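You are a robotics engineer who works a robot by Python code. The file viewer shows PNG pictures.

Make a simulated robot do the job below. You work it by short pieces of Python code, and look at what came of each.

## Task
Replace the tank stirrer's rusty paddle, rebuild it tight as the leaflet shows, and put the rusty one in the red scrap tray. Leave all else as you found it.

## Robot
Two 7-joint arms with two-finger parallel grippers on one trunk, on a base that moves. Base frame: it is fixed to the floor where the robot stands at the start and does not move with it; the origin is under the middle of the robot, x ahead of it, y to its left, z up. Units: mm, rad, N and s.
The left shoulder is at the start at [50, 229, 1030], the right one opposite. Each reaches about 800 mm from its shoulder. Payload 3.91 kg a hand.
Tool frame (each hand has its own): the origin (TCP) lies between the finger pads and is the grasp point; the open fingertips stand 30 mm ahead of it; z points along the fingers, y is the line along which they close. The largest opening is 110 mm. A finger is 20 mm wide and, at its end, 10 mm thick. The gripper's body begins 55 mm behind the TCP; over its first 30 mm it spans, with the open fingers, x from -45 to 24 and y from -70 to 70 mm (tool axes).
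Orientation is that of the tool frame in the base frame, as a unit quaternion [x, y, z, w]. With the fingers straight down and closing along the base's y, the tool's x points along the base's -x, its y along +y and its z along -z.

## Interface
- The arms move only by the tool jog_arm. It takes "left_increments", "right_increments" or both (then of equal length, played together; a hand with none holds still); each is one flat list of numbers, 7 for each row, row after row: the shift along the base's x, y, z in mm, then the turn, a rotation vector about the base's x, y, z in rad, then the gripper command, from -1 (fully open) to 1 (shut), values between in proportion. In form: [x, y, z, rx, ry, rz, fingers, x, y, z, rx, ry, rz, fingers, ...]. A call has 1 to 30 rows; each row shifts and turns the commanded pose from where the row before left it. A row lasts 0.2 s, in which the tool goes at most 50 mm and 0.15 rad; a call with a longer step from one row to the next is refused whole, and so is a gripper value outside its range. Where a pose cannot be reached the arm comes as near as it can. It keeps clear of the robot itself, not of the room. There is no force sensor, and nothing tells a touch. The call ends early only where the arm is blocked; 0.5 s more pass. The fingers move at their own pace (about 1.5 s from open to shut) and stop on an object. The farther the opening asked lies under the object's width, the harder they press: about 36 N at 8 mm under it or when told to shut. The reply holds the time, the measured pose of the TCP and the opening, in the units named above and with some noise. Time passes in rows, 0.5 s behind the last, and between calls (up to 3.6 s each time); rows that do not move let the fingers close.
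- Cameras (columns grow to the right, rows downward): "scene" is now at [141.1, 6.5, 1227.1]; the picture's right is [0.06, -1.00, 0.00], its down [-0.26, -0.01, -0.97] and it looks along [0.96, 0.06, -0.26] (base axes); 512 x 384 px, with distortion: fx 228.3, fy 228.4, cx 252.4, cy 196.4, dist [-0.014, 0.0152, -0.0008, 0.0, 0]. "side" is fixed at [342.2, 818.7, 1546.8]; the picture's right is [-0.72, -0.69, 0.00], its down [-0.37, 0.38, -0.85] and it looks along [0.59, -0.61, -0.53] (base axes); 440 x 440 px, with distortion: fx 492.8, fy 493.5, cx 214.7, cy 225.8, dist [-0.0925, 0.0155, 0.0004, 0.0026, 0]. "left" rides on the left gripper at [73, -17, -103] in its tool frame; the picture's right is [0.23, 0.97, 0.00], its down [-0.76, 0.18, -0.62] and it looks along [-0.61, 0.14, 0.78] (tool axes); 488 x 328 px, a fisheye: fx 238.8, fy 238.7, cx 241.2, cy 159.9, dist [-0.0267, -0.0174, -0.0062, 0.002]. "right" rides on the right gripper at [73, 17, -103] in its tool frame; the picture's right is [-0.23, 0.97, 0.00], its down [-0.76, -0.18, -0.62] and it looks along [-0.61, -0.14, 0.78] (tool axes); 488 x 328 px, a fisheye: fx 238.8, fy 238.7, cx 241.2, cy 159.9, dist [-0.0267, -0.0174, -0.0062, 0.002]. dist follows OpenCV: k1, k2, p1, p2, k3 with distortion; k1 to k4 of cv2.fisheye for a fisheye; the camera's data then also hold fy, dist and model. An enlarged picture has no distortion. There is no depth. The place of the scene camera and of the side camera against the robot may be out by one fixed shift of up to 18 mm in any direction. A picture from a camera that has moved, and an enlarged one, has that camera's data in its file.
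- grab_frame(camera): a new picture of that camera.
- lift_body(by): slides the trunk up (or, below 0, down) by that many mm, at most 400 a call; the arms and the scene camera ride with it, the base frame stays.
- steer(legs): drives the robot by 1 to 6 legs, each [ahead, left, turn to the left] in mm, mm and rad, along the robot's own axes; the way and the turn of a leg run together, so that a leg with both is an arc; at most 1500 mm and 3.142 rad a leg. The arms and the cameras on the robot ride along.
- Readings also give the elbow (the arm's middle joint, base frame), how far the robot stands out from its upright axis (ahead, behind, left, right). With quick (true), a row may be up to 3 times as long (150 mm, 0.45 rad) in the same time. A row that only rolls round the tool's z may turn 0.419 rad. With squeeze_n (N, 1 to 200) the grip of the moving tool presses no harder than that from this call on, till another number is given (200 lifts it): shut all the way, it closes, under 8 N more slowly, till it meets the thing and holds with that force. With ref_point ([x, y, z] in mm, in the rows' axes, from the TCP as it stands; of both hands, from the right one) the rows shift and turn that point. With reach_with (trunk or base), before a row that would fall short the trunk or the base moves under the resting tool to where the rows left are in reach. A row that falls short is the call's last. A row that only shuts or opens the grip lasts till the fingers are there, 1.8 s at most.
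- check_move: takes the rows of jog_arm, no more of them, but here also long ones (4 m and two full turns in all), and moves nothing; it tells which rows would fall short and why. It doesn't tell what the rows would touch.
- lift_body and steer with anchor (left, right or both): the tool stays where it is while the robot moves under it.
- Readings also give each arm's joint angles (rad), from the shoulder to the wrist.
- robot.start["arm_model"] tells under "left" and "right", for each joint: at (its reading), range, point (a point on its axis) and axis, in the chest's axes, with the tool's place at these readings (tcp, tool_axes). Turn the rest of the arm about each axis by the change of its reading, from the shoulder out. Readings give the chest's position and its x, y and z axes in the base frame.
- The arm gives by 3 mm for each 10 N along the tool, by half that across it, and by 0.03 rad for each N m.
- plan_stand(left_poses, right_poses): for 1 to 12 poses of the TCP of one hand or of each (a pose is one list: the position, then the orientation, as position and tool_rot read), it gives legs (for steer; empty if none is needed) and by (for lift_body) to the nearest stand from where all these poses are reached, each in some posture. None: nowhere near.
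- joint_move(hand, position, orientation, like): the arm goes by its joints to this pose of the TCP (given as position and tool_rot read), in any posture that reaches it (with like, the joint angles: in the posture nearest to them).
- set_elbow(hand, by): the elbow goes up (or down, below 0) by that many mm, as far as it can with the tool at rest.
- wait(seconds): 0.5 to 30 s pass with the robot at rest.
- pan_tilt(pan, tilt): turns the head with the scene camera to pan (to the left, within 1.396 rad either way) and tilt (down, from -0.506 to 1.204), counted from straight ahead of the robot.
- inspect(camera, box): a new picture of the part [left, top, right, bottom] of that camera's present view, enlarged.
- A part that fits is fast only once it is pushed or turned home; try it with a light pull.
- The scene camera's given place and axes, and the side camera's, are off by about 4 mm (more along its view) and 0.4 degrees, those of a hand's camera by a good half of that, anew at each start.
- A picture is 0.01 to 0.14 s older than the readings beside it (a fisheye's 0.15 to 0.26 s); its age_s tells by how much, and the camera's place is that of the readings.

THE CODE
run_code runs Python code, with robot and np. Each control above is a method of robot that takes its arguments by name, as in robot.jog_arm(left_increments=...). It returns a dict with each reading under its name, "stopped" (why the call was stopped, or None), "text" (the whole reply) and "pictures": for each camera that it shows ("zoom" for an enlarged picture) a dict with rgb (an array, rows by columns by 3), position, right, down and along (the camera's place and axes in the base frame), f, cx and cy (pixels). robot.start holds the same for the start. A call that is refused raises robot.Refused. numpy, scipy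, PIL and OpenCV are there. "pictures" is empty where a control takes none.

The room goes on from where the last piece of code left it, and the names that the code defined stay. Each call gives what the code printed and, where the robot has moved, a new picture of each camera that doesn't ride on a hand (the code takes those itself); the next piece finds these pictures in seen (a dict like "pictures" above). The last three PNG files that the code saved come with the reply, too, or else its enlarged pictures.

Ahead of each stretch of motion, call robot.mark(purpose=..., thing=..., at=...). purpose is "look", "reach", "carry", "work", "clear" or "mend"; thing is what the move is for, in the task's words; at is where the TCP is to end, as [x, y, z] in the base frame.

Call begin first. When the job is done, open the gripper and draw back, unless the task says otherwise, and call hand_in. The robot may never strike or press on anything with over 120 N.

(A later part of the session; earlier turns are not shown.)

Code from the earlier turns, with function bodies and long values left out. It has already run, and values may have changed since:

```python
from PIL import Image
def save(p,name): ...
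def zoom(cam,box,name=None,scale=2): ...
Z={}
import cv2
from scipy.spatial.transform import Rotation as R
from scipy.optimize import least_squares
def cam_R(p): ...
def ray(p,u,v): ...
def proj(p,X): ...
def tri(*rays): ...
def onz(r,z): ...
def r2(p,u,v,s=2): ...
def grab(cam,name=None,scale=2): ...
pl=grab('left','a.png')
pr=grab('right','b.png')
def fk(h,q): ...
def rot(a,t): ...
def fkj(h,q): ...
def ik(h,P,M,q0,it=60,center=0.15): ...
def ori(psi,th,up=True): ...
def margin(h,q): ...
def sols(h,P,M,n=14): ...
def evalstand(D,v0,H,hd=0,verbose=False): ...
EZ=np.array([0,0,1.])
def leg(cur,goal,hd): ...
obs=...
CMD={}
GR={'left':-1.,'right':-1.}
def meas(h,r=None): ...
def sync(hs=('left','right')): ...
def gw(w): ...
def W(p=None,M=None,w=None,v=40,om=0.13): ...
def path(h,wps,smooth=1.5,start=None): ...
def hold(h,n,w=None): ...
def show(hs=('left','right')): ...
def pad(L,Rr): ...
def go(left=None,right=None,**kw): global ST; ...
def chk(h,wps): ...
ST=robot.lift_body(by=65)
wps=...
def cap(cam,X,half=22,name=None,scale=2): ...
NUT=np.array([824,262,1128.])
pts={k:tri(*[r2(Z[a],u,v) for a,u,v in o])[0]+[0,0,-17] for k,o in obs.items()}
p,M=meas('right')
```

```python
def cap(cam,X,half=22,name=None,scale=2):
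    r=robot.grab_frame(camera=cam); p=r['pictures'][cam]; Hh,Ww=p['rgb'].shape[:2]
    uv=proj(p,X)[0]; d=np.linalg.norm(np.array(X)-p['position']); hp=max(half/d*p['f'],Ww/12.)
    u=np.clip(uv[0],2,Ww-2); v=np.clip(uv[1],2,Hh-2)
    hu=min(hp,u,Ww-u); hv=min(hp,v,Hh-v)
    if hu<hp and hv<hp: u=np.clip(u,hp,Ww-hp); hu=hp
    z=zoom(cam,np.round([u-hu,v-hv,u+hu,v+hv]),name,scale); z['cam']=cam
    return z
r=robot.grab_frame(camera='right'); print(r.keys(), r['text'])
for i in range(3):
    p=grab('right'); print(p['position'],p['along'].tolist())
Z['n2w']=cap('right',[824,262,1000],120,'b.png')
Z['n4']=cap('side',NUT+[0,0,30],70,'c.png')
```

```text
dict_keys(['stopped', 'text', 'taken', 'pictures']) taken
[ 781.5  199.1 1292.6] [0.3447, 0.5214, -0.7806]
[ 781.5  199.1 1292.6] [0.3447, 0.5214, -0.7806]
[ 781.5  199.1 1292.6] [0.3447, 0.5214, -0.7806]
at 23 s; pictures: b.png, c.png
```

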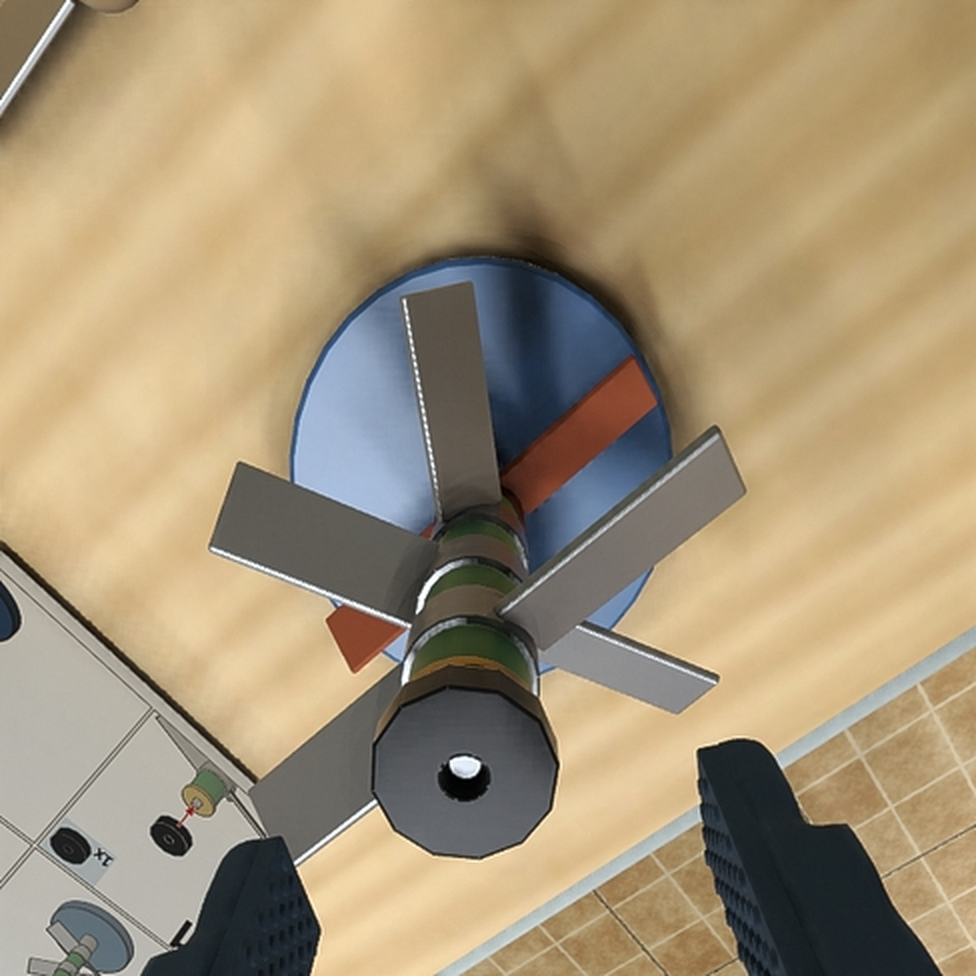

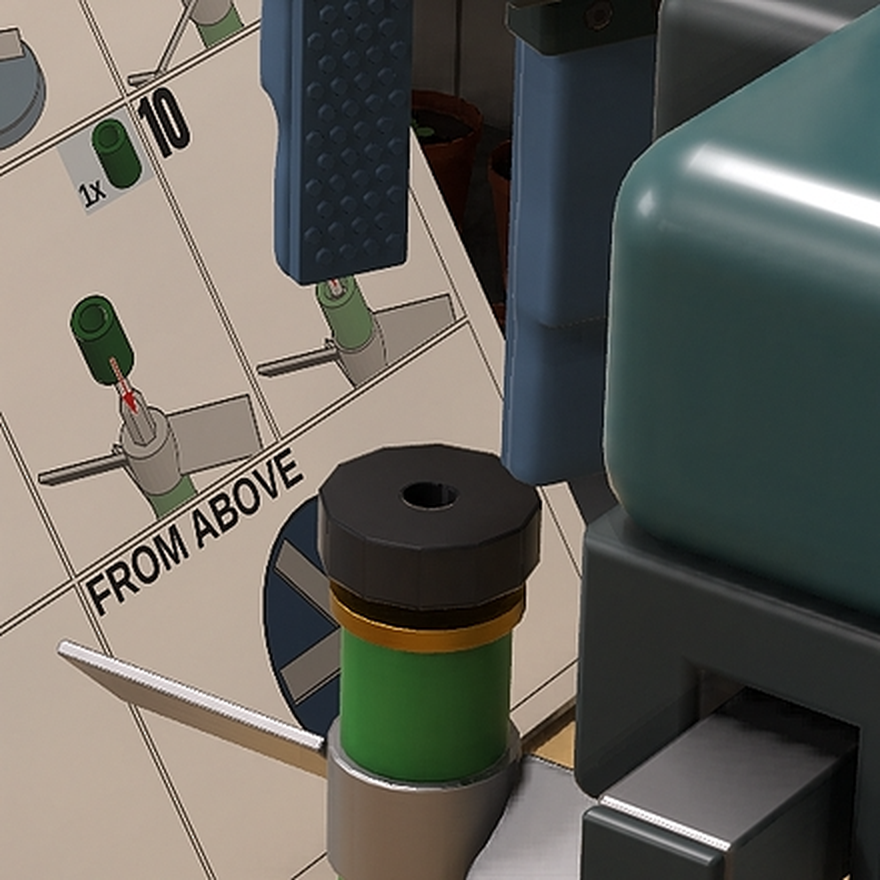

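```python
MOUNT={}
for h,pp in (('left',pl),('right',pr)):
    p,M=meas(h,robot.start); MOUNT[h]=(M.T@(pp['position']-p),M.T@cam_R(pp)); print(h,MOUNT[h][0])
def toolpose(z,h=None):
    h=h or z['cam']; M=cam_R(z)@MOUNT[h][1].T; return np.array(z['position'])-M@MOUNT[h][0],M
print(toolpose(Z['n2'])[0],toolpose(Z['n1'])[0],CMD['right'][0])
for k in Z:
    if 'cam' not in Z[k]: Z[k]['cam']='side' if k[0]=='d' else ('right' if k[0]=='w' else 'scene')
CAL={c:np.zeros(6) for c in ['left','right','scene','side']}; SH=np.zeros(3)
def corr(z,cal=None,sh=None):
    cal=CAL if cal is None else cal; sh=SH if sh is None else sh
    c=cal[z['cam']]; Rc=cam_R(z); R2=Rc@R.from_rotvec(c[3:]/1000).as_matrix(); o=dict(z)
    o['position']=np.array(z['position'])+Rc@c[:3]+(sh if z['cam'] in('scene','side') else 0); o['right'],o['down'],o['along']=R2.T
    return o
ob={k:list(v) for k,v in obs.items()}
ob['nut']+=[('n1',540,543),('n2',448,590),('n3',493,393),('n4',430,494)]
ob['p4l']+=[('n1',414,822),('n2w',745,488),('n3',486,745)]; ob['p4h']+=[('n1',537,891),('n2w',717,428)]
ob['p3fh']+=[('n2w',210,546),('n3',675,582)]; ob['p3fl']+=[('n2w',238,463),('n3',707,650)]
ob['p3nh']+=[('n1',137,538),('n2',922,405)]; ob['p3nl']+=[('n1',95,393),('n2',846,470)]
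ob['p2h']+=[('n1',877,426),('n2w',403,298)]; ob['p2l']+=[('n1',794,476),('n2w',471,282)]
ob['p1l']+=[('n2w',656,402)]; ob['p1h']+=[('n2w',633,357)]
T2=toolpose(Z['n2']); T1=toolpose(Z['n1'])
fo=[('n4',406,263,1,-1,T2),('n4',300,281,-1,-1,T2),('n3',501,250,-1,-1,T2),('n3',568,261,1,-1,T2),('n2',107,702,1,-1,T2),('n2',178,880,-1,-1,T2),('n2',883,537,1,1,T2),('n1',72,842,1,-1,T1),('n1',908,665,1,1,T1)]
keys=list(ob); cams=['right','scene','side']
def unpack(x):
    cal={c:x[6*i:6*i+6] for i,c in enumerate(cams)}; return cal,x[18:21],x[21:24],x[24:].reshape(-1,3)
def res(x,v=False):
    cal,sh,fp,P=unpack(x); out=[]; C={k:corr(Z[k],cal,sh) for k in Z}
    def e(k,u,vv,X,n):
        d=np.linalg.norm(X-C[k]['position']); r=(proj(C[k],X)[0]*2+.5-[u,vv])/2/C[k]['f']*d
        if v: print(n,k,r)
        s=0.3 if C[k]['cam']=='right' else (1.5 if k[0]=='s' else 0.6)
        out.extend(r/s)
    for n,X in zip(keys,P):
        for k,u,vv in ob[n]: e(k,u,vv,X,n)
    for k,u,vv,sx,sy,(p,M) in fo: e(k,u,vv,p+M@np.array([sx*fp[0],sy*fp[1],fp[2]]),'fing')
    for c in cams:
        s=0.55 if c=='right' else 1
        out.extend(cal[c]/(np.array([3,3,5,6,6,6])*s))
    out.extend(sh/10); out.extend((fp-[9.5,32.8,30])/[1,0.5,0.5])
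    return np.array(out)
x0=np.r_[np.zeros(21),9.5,32.8,30,np.concatenate([pts[k]+[0,0,12] for k in keys])]
s=least_squares(res,x0,loss='soft_l1'); cal,sh,fp,P=unpack(s.x); res(s.x,True)
print(cal,sh,fp)
for k,X in zip(keys,P): print(k,X)
```

```text
left [  72.7   -16.7  -101.87]
right [  73.    17.  -102.2]
[ 823.15  261.73 1190.59] [ 822.31  261.64 1214.66] [ 823.  262. 1190.]
nut f1 [-0.21  0.36]
nut s1 [-0.9   0.72]
nut d1 [-0.1   0.18]
nut n1 [0.16 0.16]
nut n2 [-0.04  0.33]
nut n3 [ 0.66 -0.04]
nut n4 [-0.04  0.15]
p4l f1 [0.09 0.23]
p4l s1 [-1.38 -0.86]
p4l d1 [-0.15 -0.4 ]
p4l n1 [-0.08  0.09]
p4l n2w [-0.11  0.03]
p4l n3 [0.24 0.66]
p4h f1 [-0.3  -0.37]
p4h s1 [-0.52  0.18]
p4h d1 [-0.09  0.18]
p4h n1 [-0.55  0.15]
p4h n2w [-0.54 -0.24]
p3fh f1 [ 0.25 -0.04]
p3fh s1 [0.37 0.27]
p3fh n2w [0.09 0.13]
p3fh n3 [0.68 0.05]
p3fl f1 [0.38 0.03]
p3fl s1 [ 0.08 -0.65]
p3fl n2w [0.08 0.15]
p3fl n3 [0.93 0.17]
p3nh f1 [ 0.51 -0.36]
p3nh s1 [0.5  0.69]
p3nh d2 [ 0.41 -0.4 ]
p3nh n1 [-0.23 -0.53]
p3nh n2 [ 0.24 -0.17]
p3nl f1 [ 0.09 -0.84]
p3nl s1 [ 0.42 -0.37]
p3nl d2 [-0.19 -0.23]
p3nl n1 [-0.07 -0.57]
p3nl n2 [ 0.82 -0.9 ]
p2h f2 [0.06 0.33]
p2h s2 [-0.37  0.69]
p2h d2 [-0.19  0.15]
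p2h n1 [0.06 0.33]
p2h n2w [-0.15  0.15]
p2l f2 [-0.23  0.28]
p2l s2 [-0.84  0.69]
p2l d2 [ 0.6  -0.05]
p2l n1 [0.16 0.08]
p2l n2w [-0.05  0.16]
p1l f2 [-0.44 -0.54]
p1l s2 [-0.85  0.57]
p1l d2 [-0.37  0.14]
p1l n2w [-0.02 -0.18]
p1h f2 [-0.47 -0.32]
p1h s2 [ 0.08 -0.19]
p1h d2 [0.12 0.27]
p1h n2w [-0.04 -0.07]
sph f3 [ 0.   -0.01]
sph d5 [0.   0.01]
spl f3 [-0.05  0.24]
spl d5 [-0.09 -0.24]
spu f3 [ 0.06 -0.29]
spu d5 [0.09 0.29]
fing n4 [ 0.13 -0.66]
fing n4 [0.02 0.35]
fing n3 [-0.73 -0.1 ]
fing n3 [-0.71 -0.  ]
fing n2 [-0.11 -0.29]
fing n2 [ 0.18 -0.16]
fing n2 [0.09 0.29]
fing n1 [ 0.03 -0.26]
fing n1 [0.13 0.27]
{'right': array([-1.36, -1.58, -0.86,  6.47,  0.72, -8.31]), 'scene': array([  0.23,  -0.4 , -15.66,  -6.4 ,   4.95,   3.27]), 'side': array([-0.48, -0.27,  0.29, -5.82,  0.04,  6.59])} [  5.34  -3.95 -10.02] [ 9.73 33.37 29.94]
nut [ 829.24  259.71 1133.  ]
p4l [ 759.32  260.71 1068.34]
p4h [ 761.59  242.92 1085.01]
p3fh [ 876.62  208.2  1037.34]
p3fl [ 862.51  198.01 1021.22]
p3nh [ 781.01  309.76 1037.95]
p3nl [ 795.04  320.49 1020.33]
p2h [809.24 192.67 988.69]
p2l [792.79 199.77 971.67]
p1l [759.57 261.12 923.74]
p1h [761.32 243.3  941.21]
sph [847.99  69.84 892.53]
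spl [778.33  69.29 871.53]
spu [780.36  52.13 889.54]
at 23 s; pictures: none, as the robot has not moved
```

```python
CAL.update({c:np.array(cal[c]) for c in cal}); SH=np.array(sh)
def rc(z,u,v): return r2(corr(z),u,v)
V=np.array([onz(rc(Z['n2'],u,v),1133) for u,v in [(418,418),(514,425),(590,483),(624,568),(612,652),(556,713),(476,742),(390,735),(317,689),(274,614),(277,527),(332,452)]])
c=V.mean(0); print(c,np.linalg.norm(V-c,axis=1).mean()); az=np.degrees(np.arctan2(V[:,1]-c[1],V[:,0]-c[0])); print(az%30)
print('stud',tri(rc(Z['n1'],540,525),rc(Z['n2'],449,568)))
a0=np.degrees(np.angle(np.exp(1j*np.radians(az*12)).mean()))/12
flat=a0+15; psi0=flat+30*np.round((-118-flat)/30); print(a0,psi0)
AXY=np.array([829.2,259.7])
go(right=path('right',[W([*AXY,1172],ori(psi0,90),58,v=15),W([*AXY,1149],None,52,v=15)]))
show(['right'])
Z['n5']=cap('right',[*AXY,1133],35,'a.png'); Z['n6']=cap('scene',[*AXY,1133],40,'b.png'); print(toolpose(Z['n5'])[0])
```

```text
[ 828.99  259.47 1133.  ] 17.858419767570496
[5.5  6.37 6.45 5.23 4.89 5.54 5.78 6.1  6.29 5.88 5.41 4.43]
stud (array([ 829.18,  259.7 , 1127.42]), [0.1, 0.1])
5.6576136322534785 -129.3423863677465
right p [ 829.8  261.4 1148.1] err [ 0.6  1.7 -0.9] roterr [-0.1  -0.05  0.01] w 52.0 q [ 1.9  -0.09 -2.15  0.62 -0.9   1.52  2.95] elb [ 590.   82. 1344.]
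t 24.5 chest [225.7, 227.9, 1254.0] stopped None
[ 830.6   261.19 1148.5 ]
at 25 s; pictures: scene, side, a.png, b.png
```

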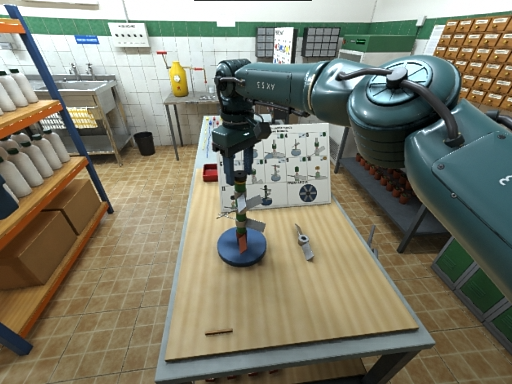

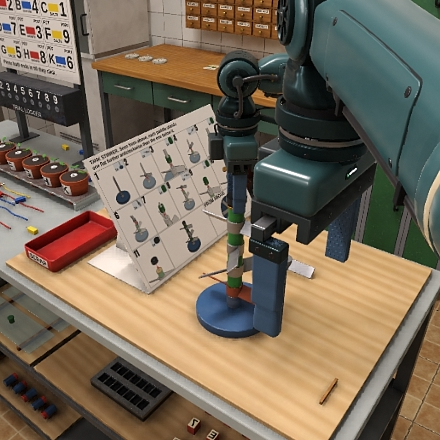

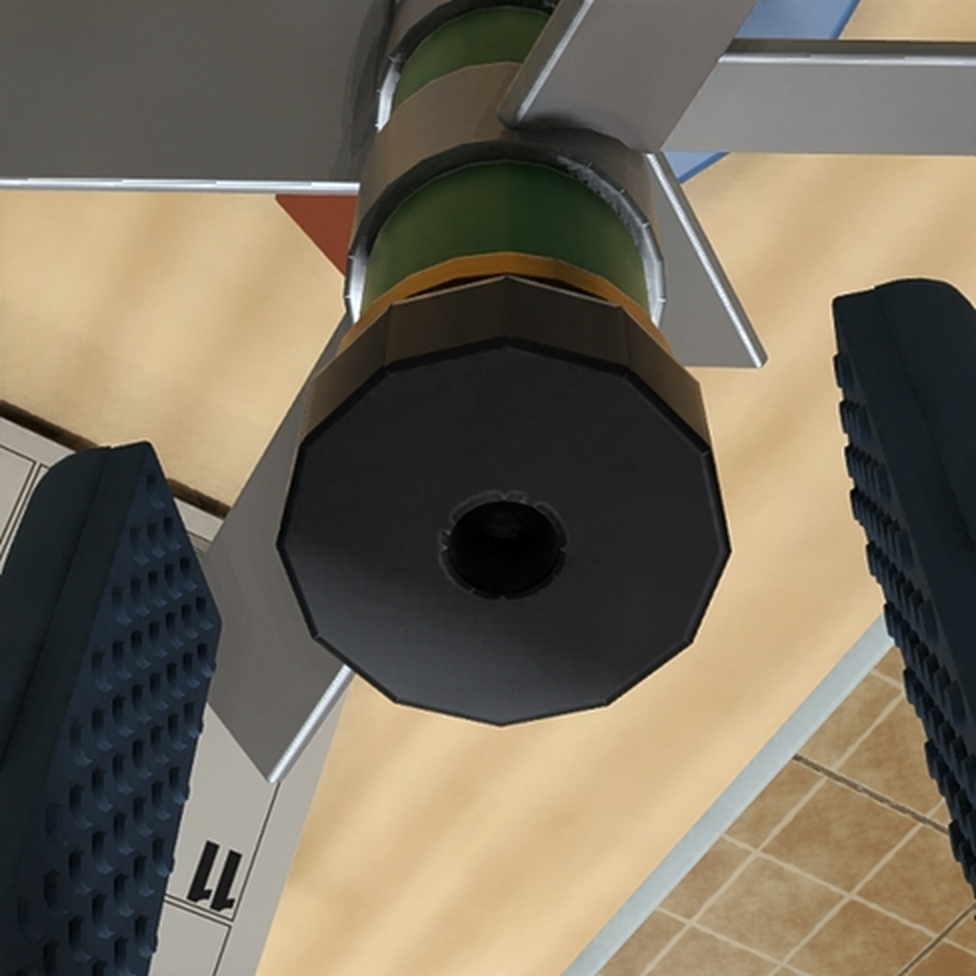

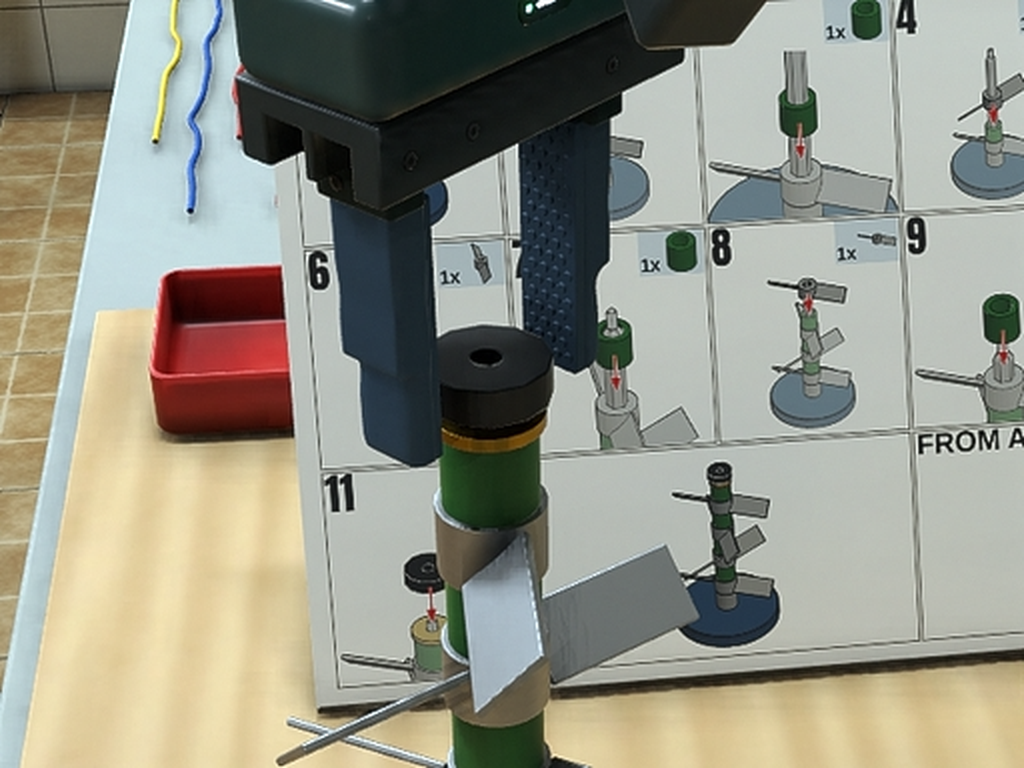

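```python
def fitring(z,uv,rad,z0):
    def f(x): 
        P=np.array([onz(rc(z,u,v),x[2]) for u,v in uv]); return np.hypot(P[:,0]-x[0],P[:,1]-x[1])-rad
    P=np.array([onz(rc(z,u,v),z0) for u,v in uv]); s=least_squares(f,np.r_[P.mean(0)[:2],z0]); return s.x,np.abs(s.fun).max()
uv=[(511,338),(627,364),(711,451),(730,551),(694,643),(608,705),(502,725),(397,703),(315,638),(278,545),(301,445),(387,366)]
c,e=fitring(Z['n5'],uv,17.9,1133); tp,tM=toolpose(Z['n5']); print(c,e,'rel to tool',c-tp)
d=(c-tp)[:2]
robot.mark(purpose='work',thing='stirrer nut (unscrew)',at=[829,260,1149])
p=CMD['right'][0]+np.r_[d,0.5]
go(right=np.vstack([path('right',[W(p,None,40)],smooth=1),hold('right',1,0)]))
print(ST['right_width'])
rows=np.array([[0,0,0,0,0,0.087,1]]*3,float); go(right=rows); show(['right'])
Z['n7']=cap('right',[*AXY,1133],35,'a.png'); Z['n8']=cap('scene',[*AXY,1133],40,'b.png'); print(toolpose(Z['n7'])[0])
```

```text
[ 830.06  260.2  1131.47] 0.24556918268244488 rel to tool [ -0.54  -0.98 -17.02]
34.7
right p [ 829.   259.7 1148.2] err [ 0.34  0.98 -1.3 ] roterr [-0.19 -0.12 -0.11] w 34.7 q [ 1.9  -0.07 -2.12  0.64 -0.93  1.52  2.71] elb [ 589.   78. 1342.]
t 26.6 chest [226.0, 228.3, 1254.0] stopped None
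[ 829.82  259.67 1149.09]
at 27 s; pictures: scene, side, a.png, b.png
```

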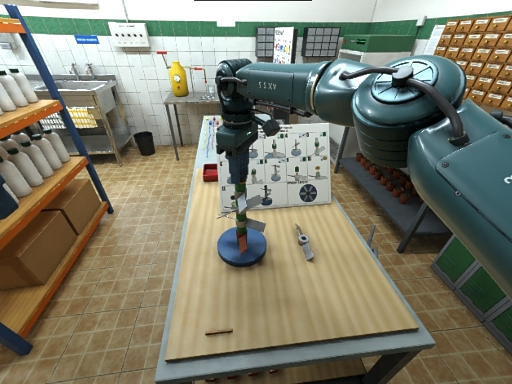

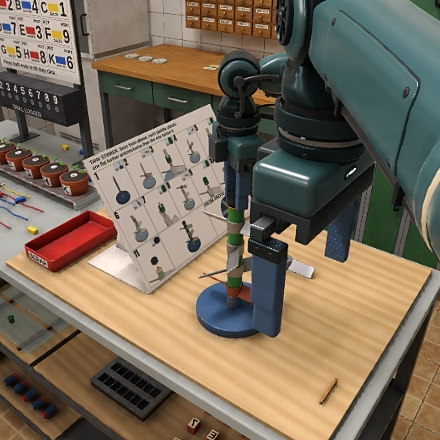

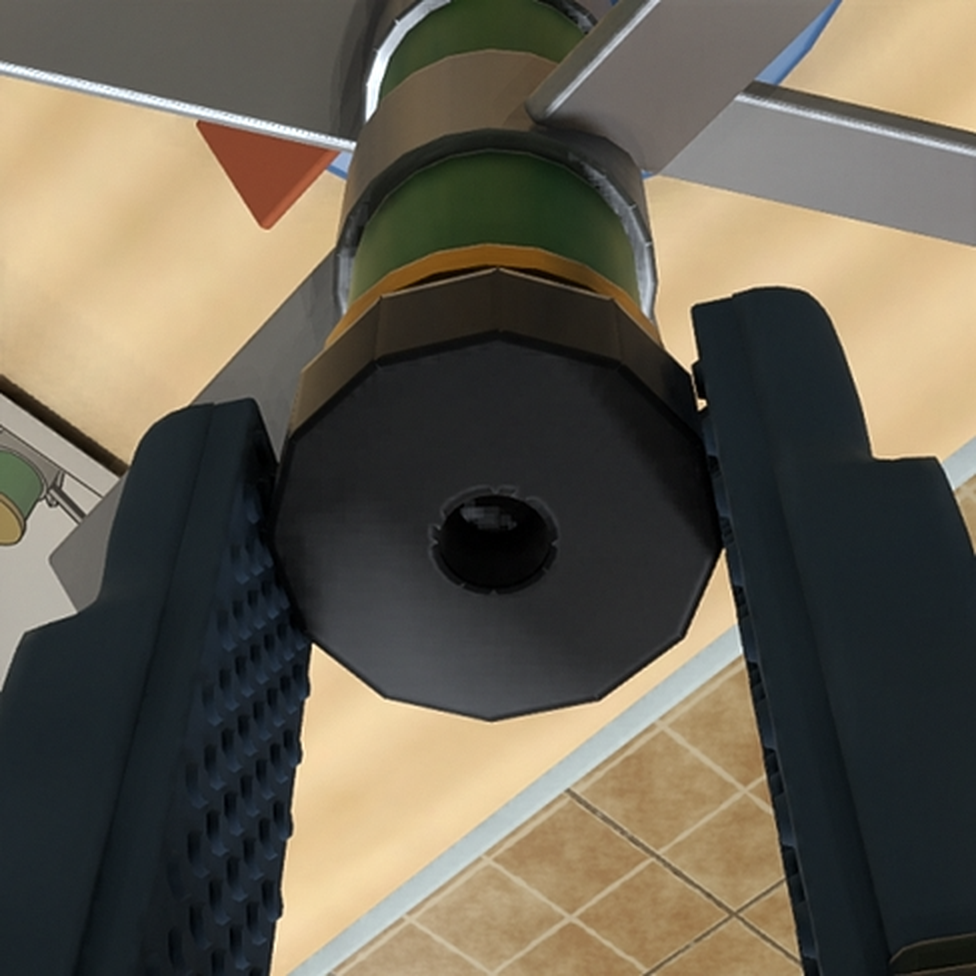

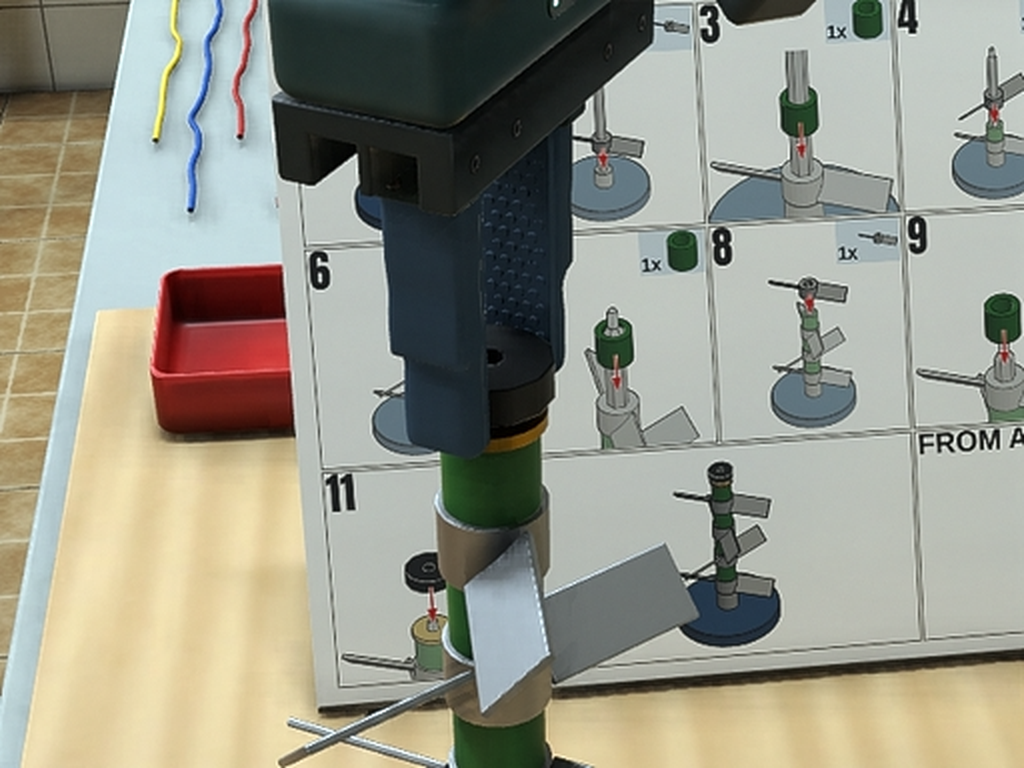

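```python
def roll(h,deg,dz,step=0.3):
    n=int(np.ceil(abs(np.radians(deg))/step))+1; w=np.ones(n); w[0]=w[-1]=0.5; w/=w.sum()
    return np.array([[0,0,dz*k,0,0,np.radians(deg)*k,GR[h]] for k in w])
Z['m0']=cap('side',[*AXY,1125],30)
go(right=roll('right',165,1.0)); show(['right'])
Z['n9']=cap('right',[*AXY,1133],35,'a.png'); Z['n10']=cap('scene',[*AXY,1133],40,'b.png'); print(toolpose(Z['n9'])[0]); Z['m1']=cap('side',[*AXY,1125],30,'c.png')
```

```text
right p [ 830.8  261.4 1149.7] err [ 2.14  2.68 -0.8 ] roterr [ 0.2  -0.16 -0.45] w 32.5 q [ 1.82 -0.04 -1.89  0.64 -1.16  1.58 -0.13] elb [ 596.   70. 1328.]
t 29.1 chest [226.5, 228.8, 1255.4] stopped None
[ 829.61  262.33 1150.81]
at 29 s; pictures: scene, side, a.png, b.png, c.png
```

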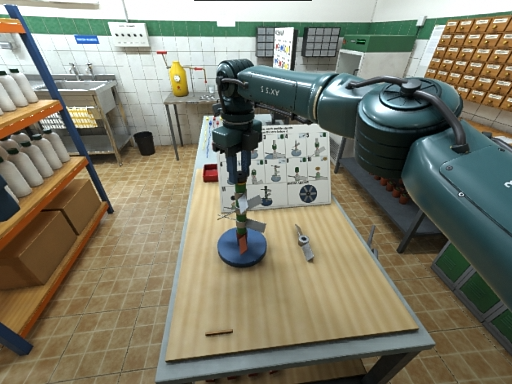

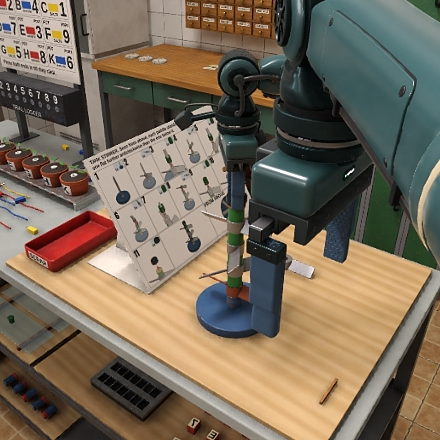

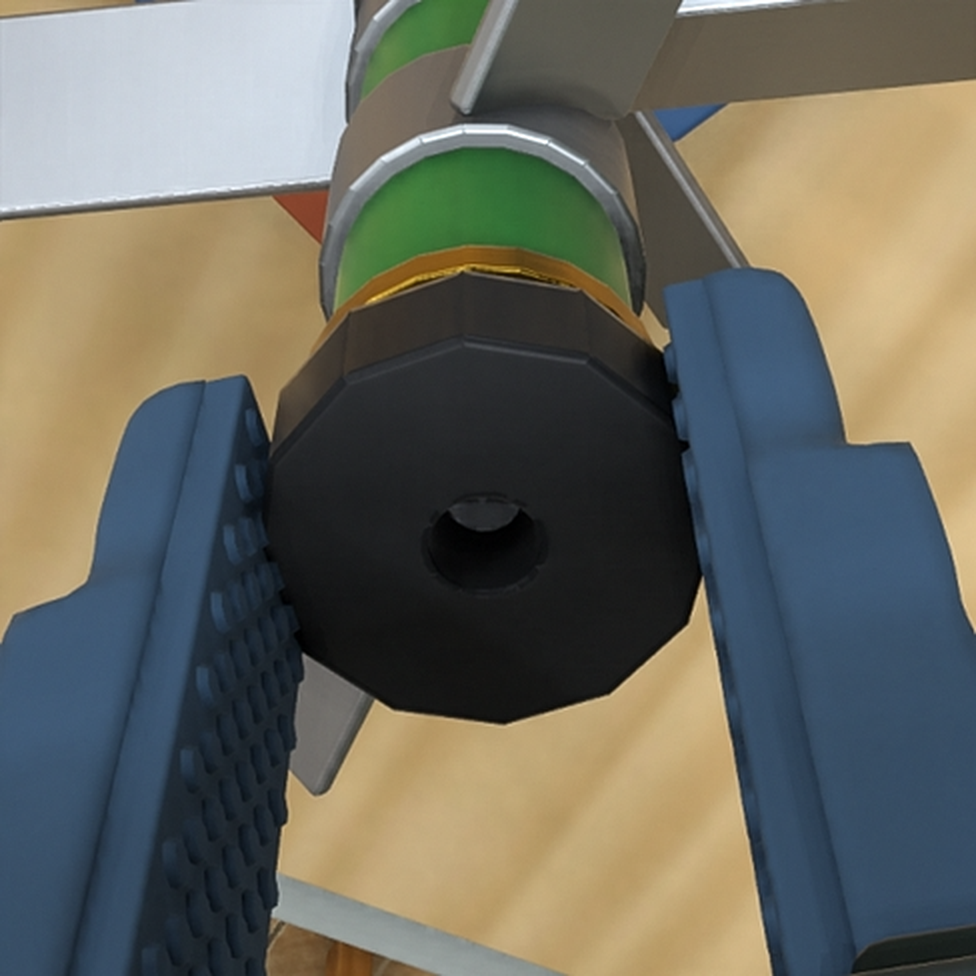

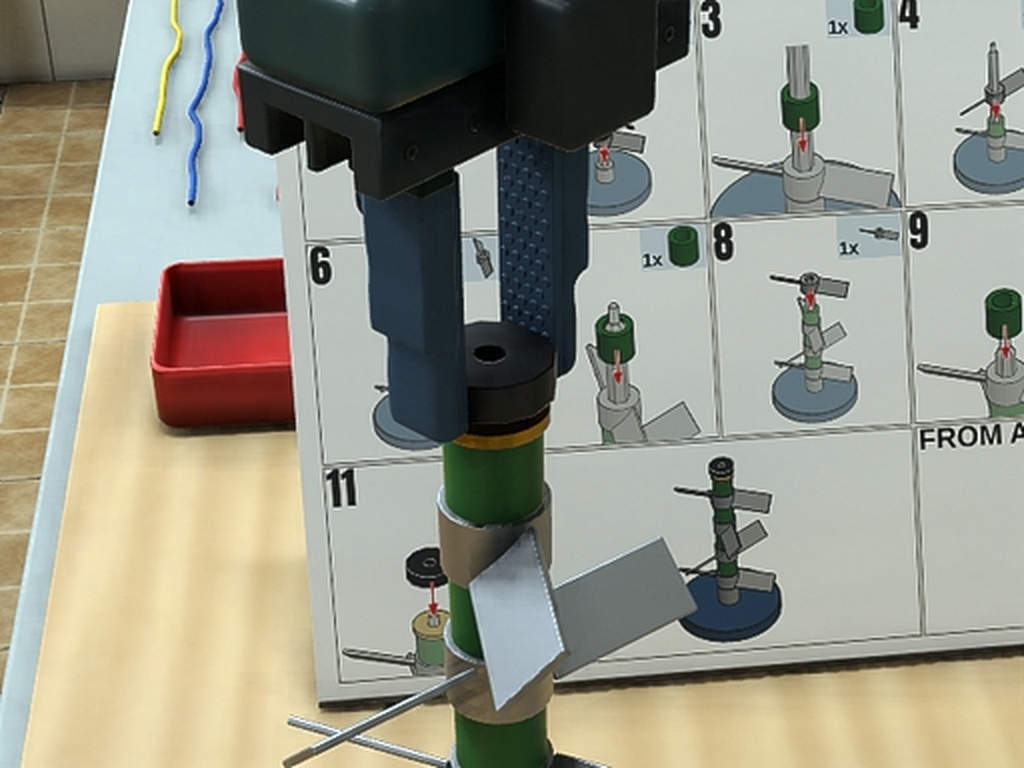

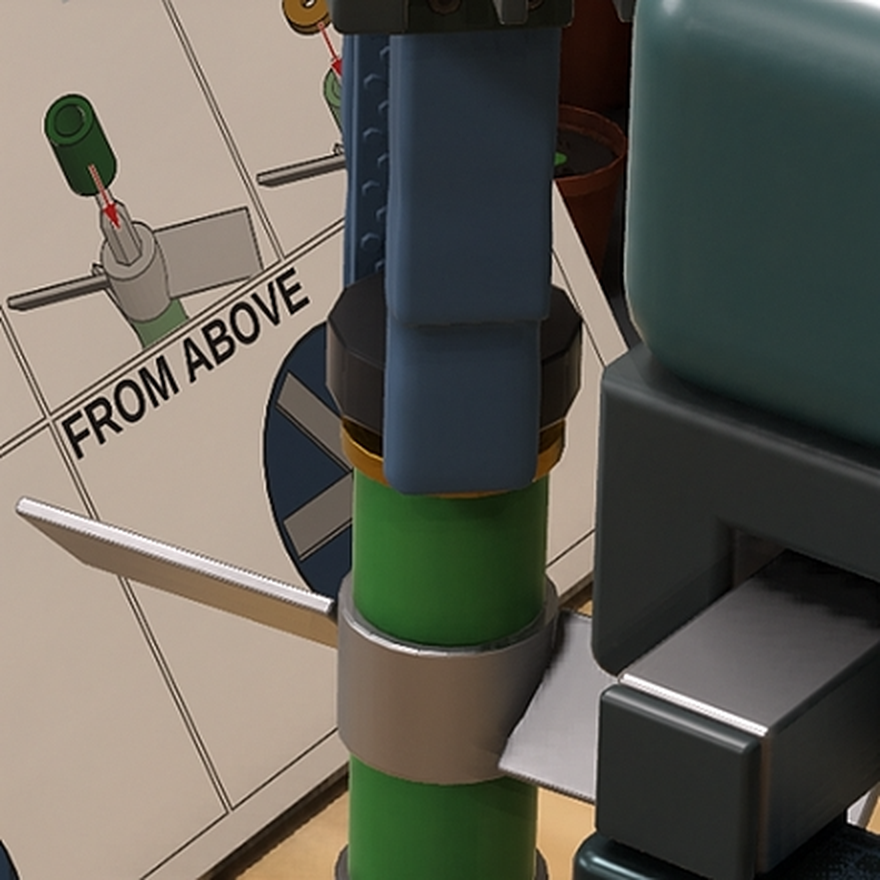

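```python
def ortho(z,C,ex,ey,half=25,s=14,raw=False):
    g=np.arange(-half*s,half*s)/s; A,B=np.meshgrid(g,g)
    X=np.array(C,float)+A.reshape(-1,1)*np.array(ex)-B.reshape(-1,1)*np.array(ey)
    uv=proj(z if raw else corr(z),X).astype(np.float32).reshape(len(g),len(g),2)
    return cv2.remap(np.asarray(z['rgb']).astype('uint8'),uv[...,0],uv[...,1],cv2.INTER_CUBIC)
def gam(im,g=0.6): return (255*(im/255.)**g).astype('uint8')
ims=[]
for k in ['n4','m0','m1']:
    z=Z[k]; im=gam(ortho(z,[*AXY,1120],cam_R(z)[:,0],EZ,25,10))
    for zz in range(1100,1146,5): cv2.line(im,(0,int(250-(zz-1120)*10)),(60,int(250-(zz-1120)*10)),(255,0,0),1); cv2.putText(im,str(zz),(0,int(250-(zz-1120)*10)),0,0.4,(255,255,0))
    ims.append(im)
Image.fromarray(np.hstack(ims)).save('a.png')
ims=[]
for k in ['n3','n6','n10']:
    z=Z[k]; im=gam(ortho(z,[*AXY,1120],cam_R(z)[:,0],EZ,25,10)); ims.append(im)
Image.fromarray(np.hstack(ims)).save('b.png')
```

```text
at 29 s; pictures: a.png, b.png
```

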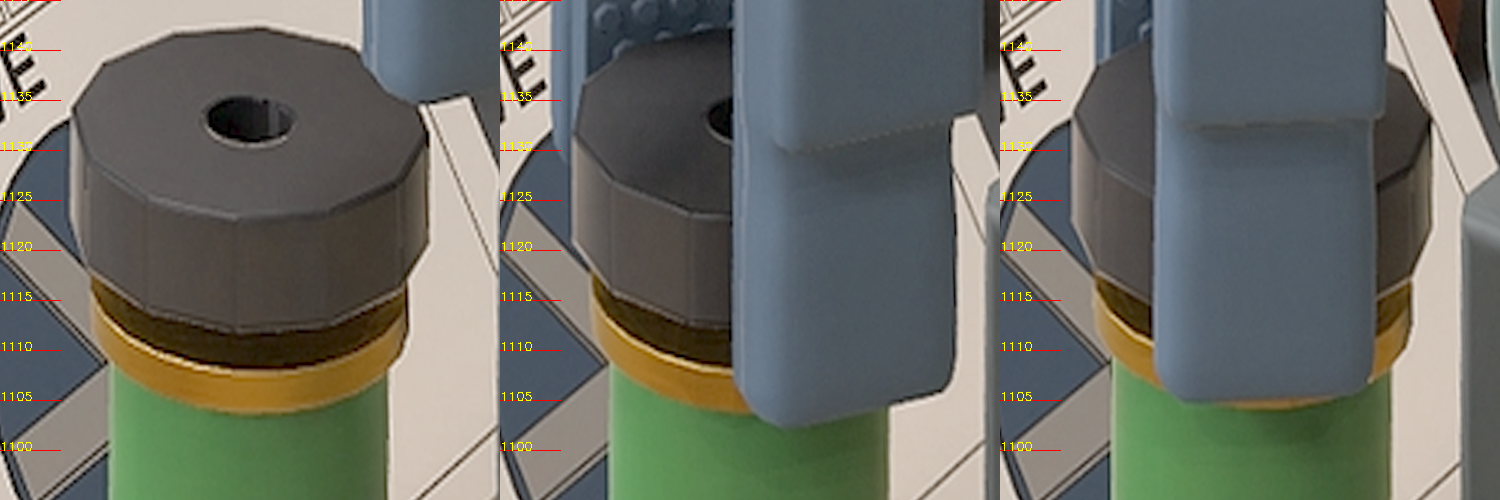

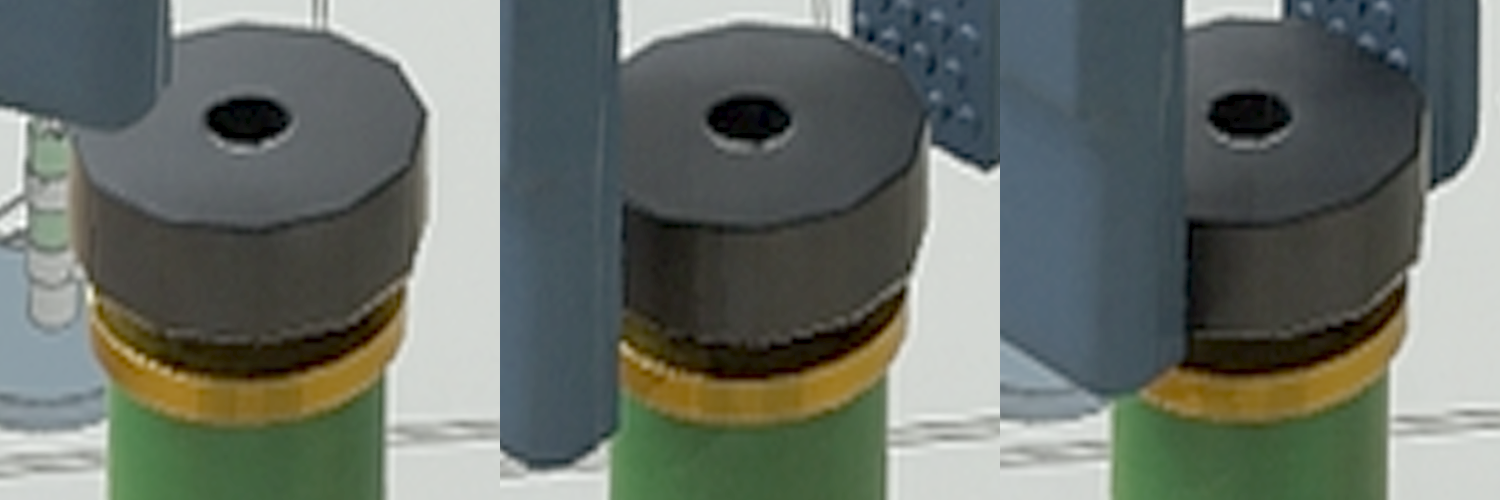

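```python
rows=roll('right',157,2.0); rows[0,:2]=[0.5,0.8]
go(right=rows); show(['right'])
Z['n11']=cap('right',[*AXY,1133],35,'c.png'); Z['n12']=cap('scene',[*AXY,1133],40); print(toolpose(Z['n11'])[0]); Z['m2']=cap('side',[*AXY,1125],30)
def strip(keys,name,zc=1120,half=25,s=10,xy=None):
    ims=[]
    for k in keys:
        z=Z[k] if isinstance(k,str) else k; im=gam(ortho(z,[*(AXY if xy is None else xy),zc],cam_R(z)[:,0],EZ,half,s))
        for zz in range(int(zc-half)//5*5+5,int(zc+half),5):
            y=int((half-(zz-zc))*s); cv2.line(im,(0,y),(40,y),(255,0,0),1); cv2.putText(im,str(zz),(0,y),0,0.4,(255,255,0))
        ims.append(im)
    Image.fromarray(np.hstack(ims)).save(name)
strip(['n4','m1','m2'],'a.png'); strip(['n3','n10','n12'],'b.png')
```

```text
right p [ 827.1  259.1 1150.2] err [-2.06 -0.42 -2.3 ] roterr [-0.17  0.2   0.52] w 32.5 q [ 1.78 -0.02 -1.75  0.65 -1.29  1.63 -2.86] elb [ 600.   65. 1315.]
t 31.7 chest [226.0, 228.2, 1258.6] stopped None
[ 827.21  259.42 1151.  ]
at 32 s; pictures: scene, side, c.png, a.png, b.png
```

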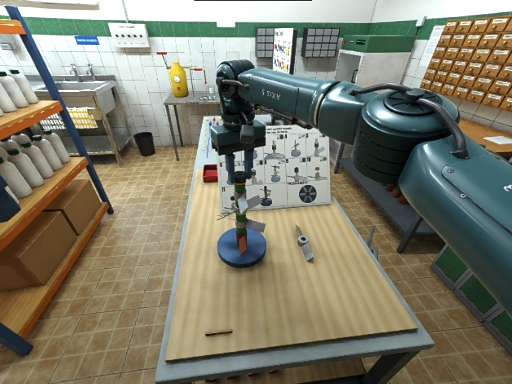

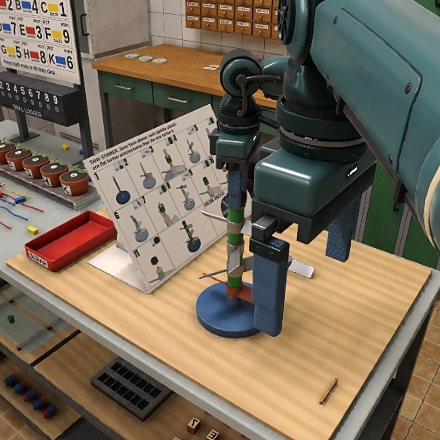

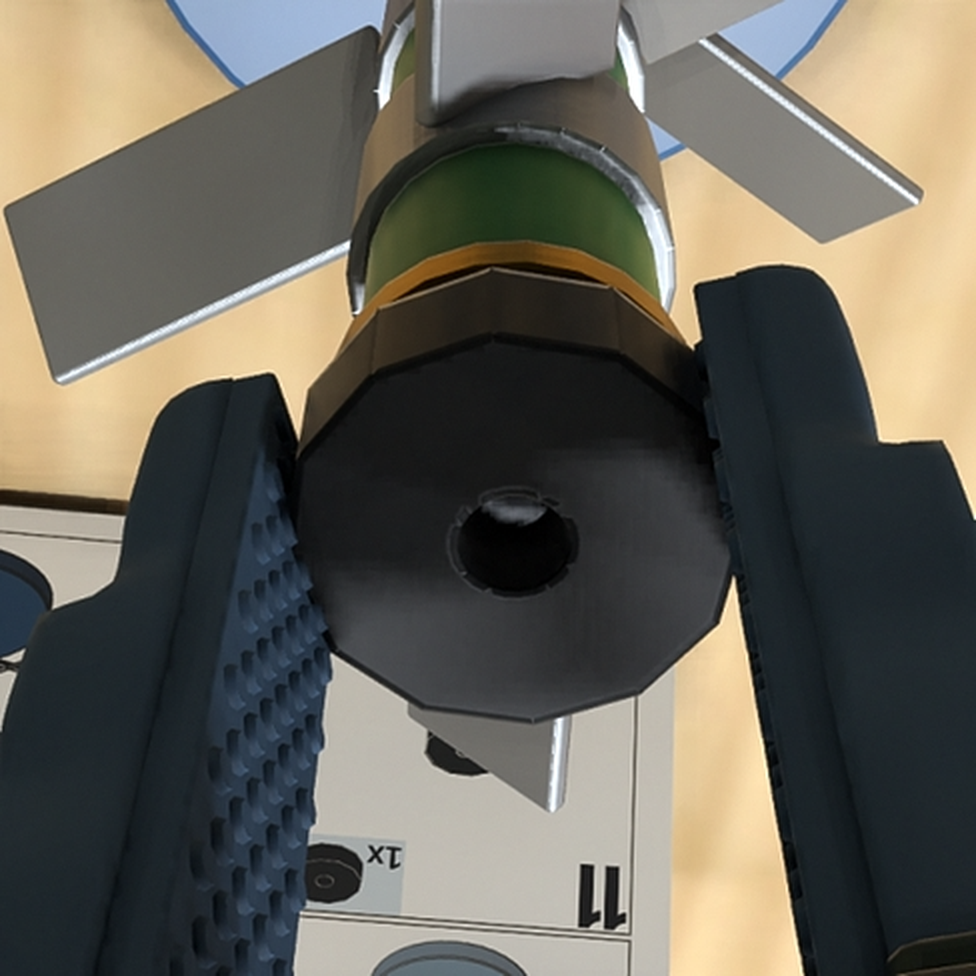

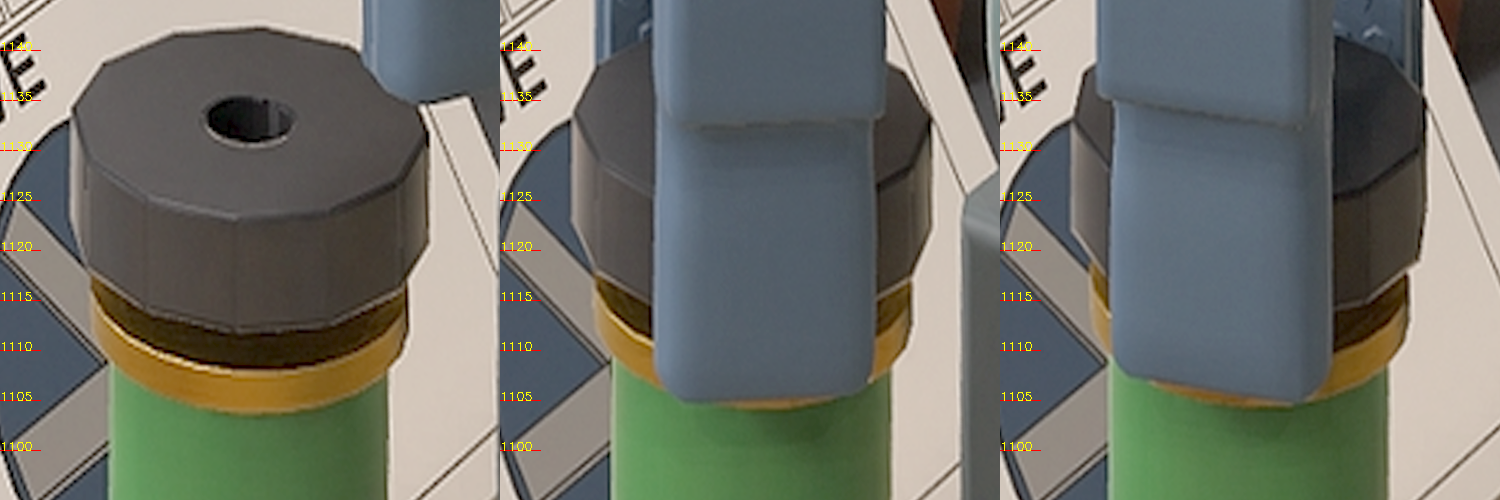

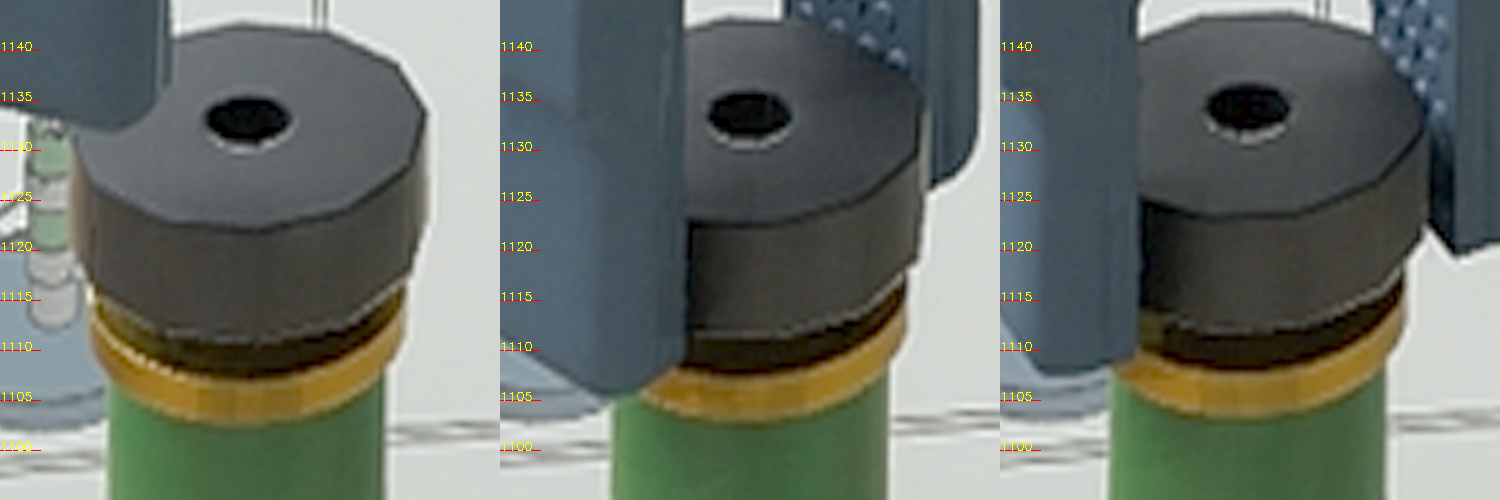

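```python
def rewind(h,deg,dp,w=48):
    a=hold(h,1,w); GRo=GR[h]; GR[h]=gw(w); b=roll(h,deg,0,0.41); GR[h]=GRo
    b[:,:3]=np.outer(b[:,5]/b[:,5].sum(),dp); return np.vstack([a,b])
tgt=np.array([829.2,259.5,1151.0])
go(right=rewind('right',-330,tgt-CMD['right'][0])); show(['right'])
Z['n13']=cap('right',[*AXY,1134],35,'c.png'); print(toolpose(Z['n13'])[0])
Z['m3']=cap('side',[*AXY,1125],30); Z['n14']=cap('scene',[*AXY,1133],40)
strip(['n4','m2','m3'],'a.png'); strip(['n3','n12','n14'],'b.png')
```

```text
right p [ 828.9  260.  1151.1] err [-0.3  0.5  0.1] roterr [-0.2  -0.11  0.13] w 48.4 q [ 1.91 -0.08 -2.14  0.63 -0.9   1.52  2.83] elb [ 591.   80. 1346.]
t 36.1 chest [226.0, 228.1, 1254.0] stopped None
[ 829.27  259.54 1152.06]
at 36 s; pictures: scene, side, c.png, a.png, b.png
```

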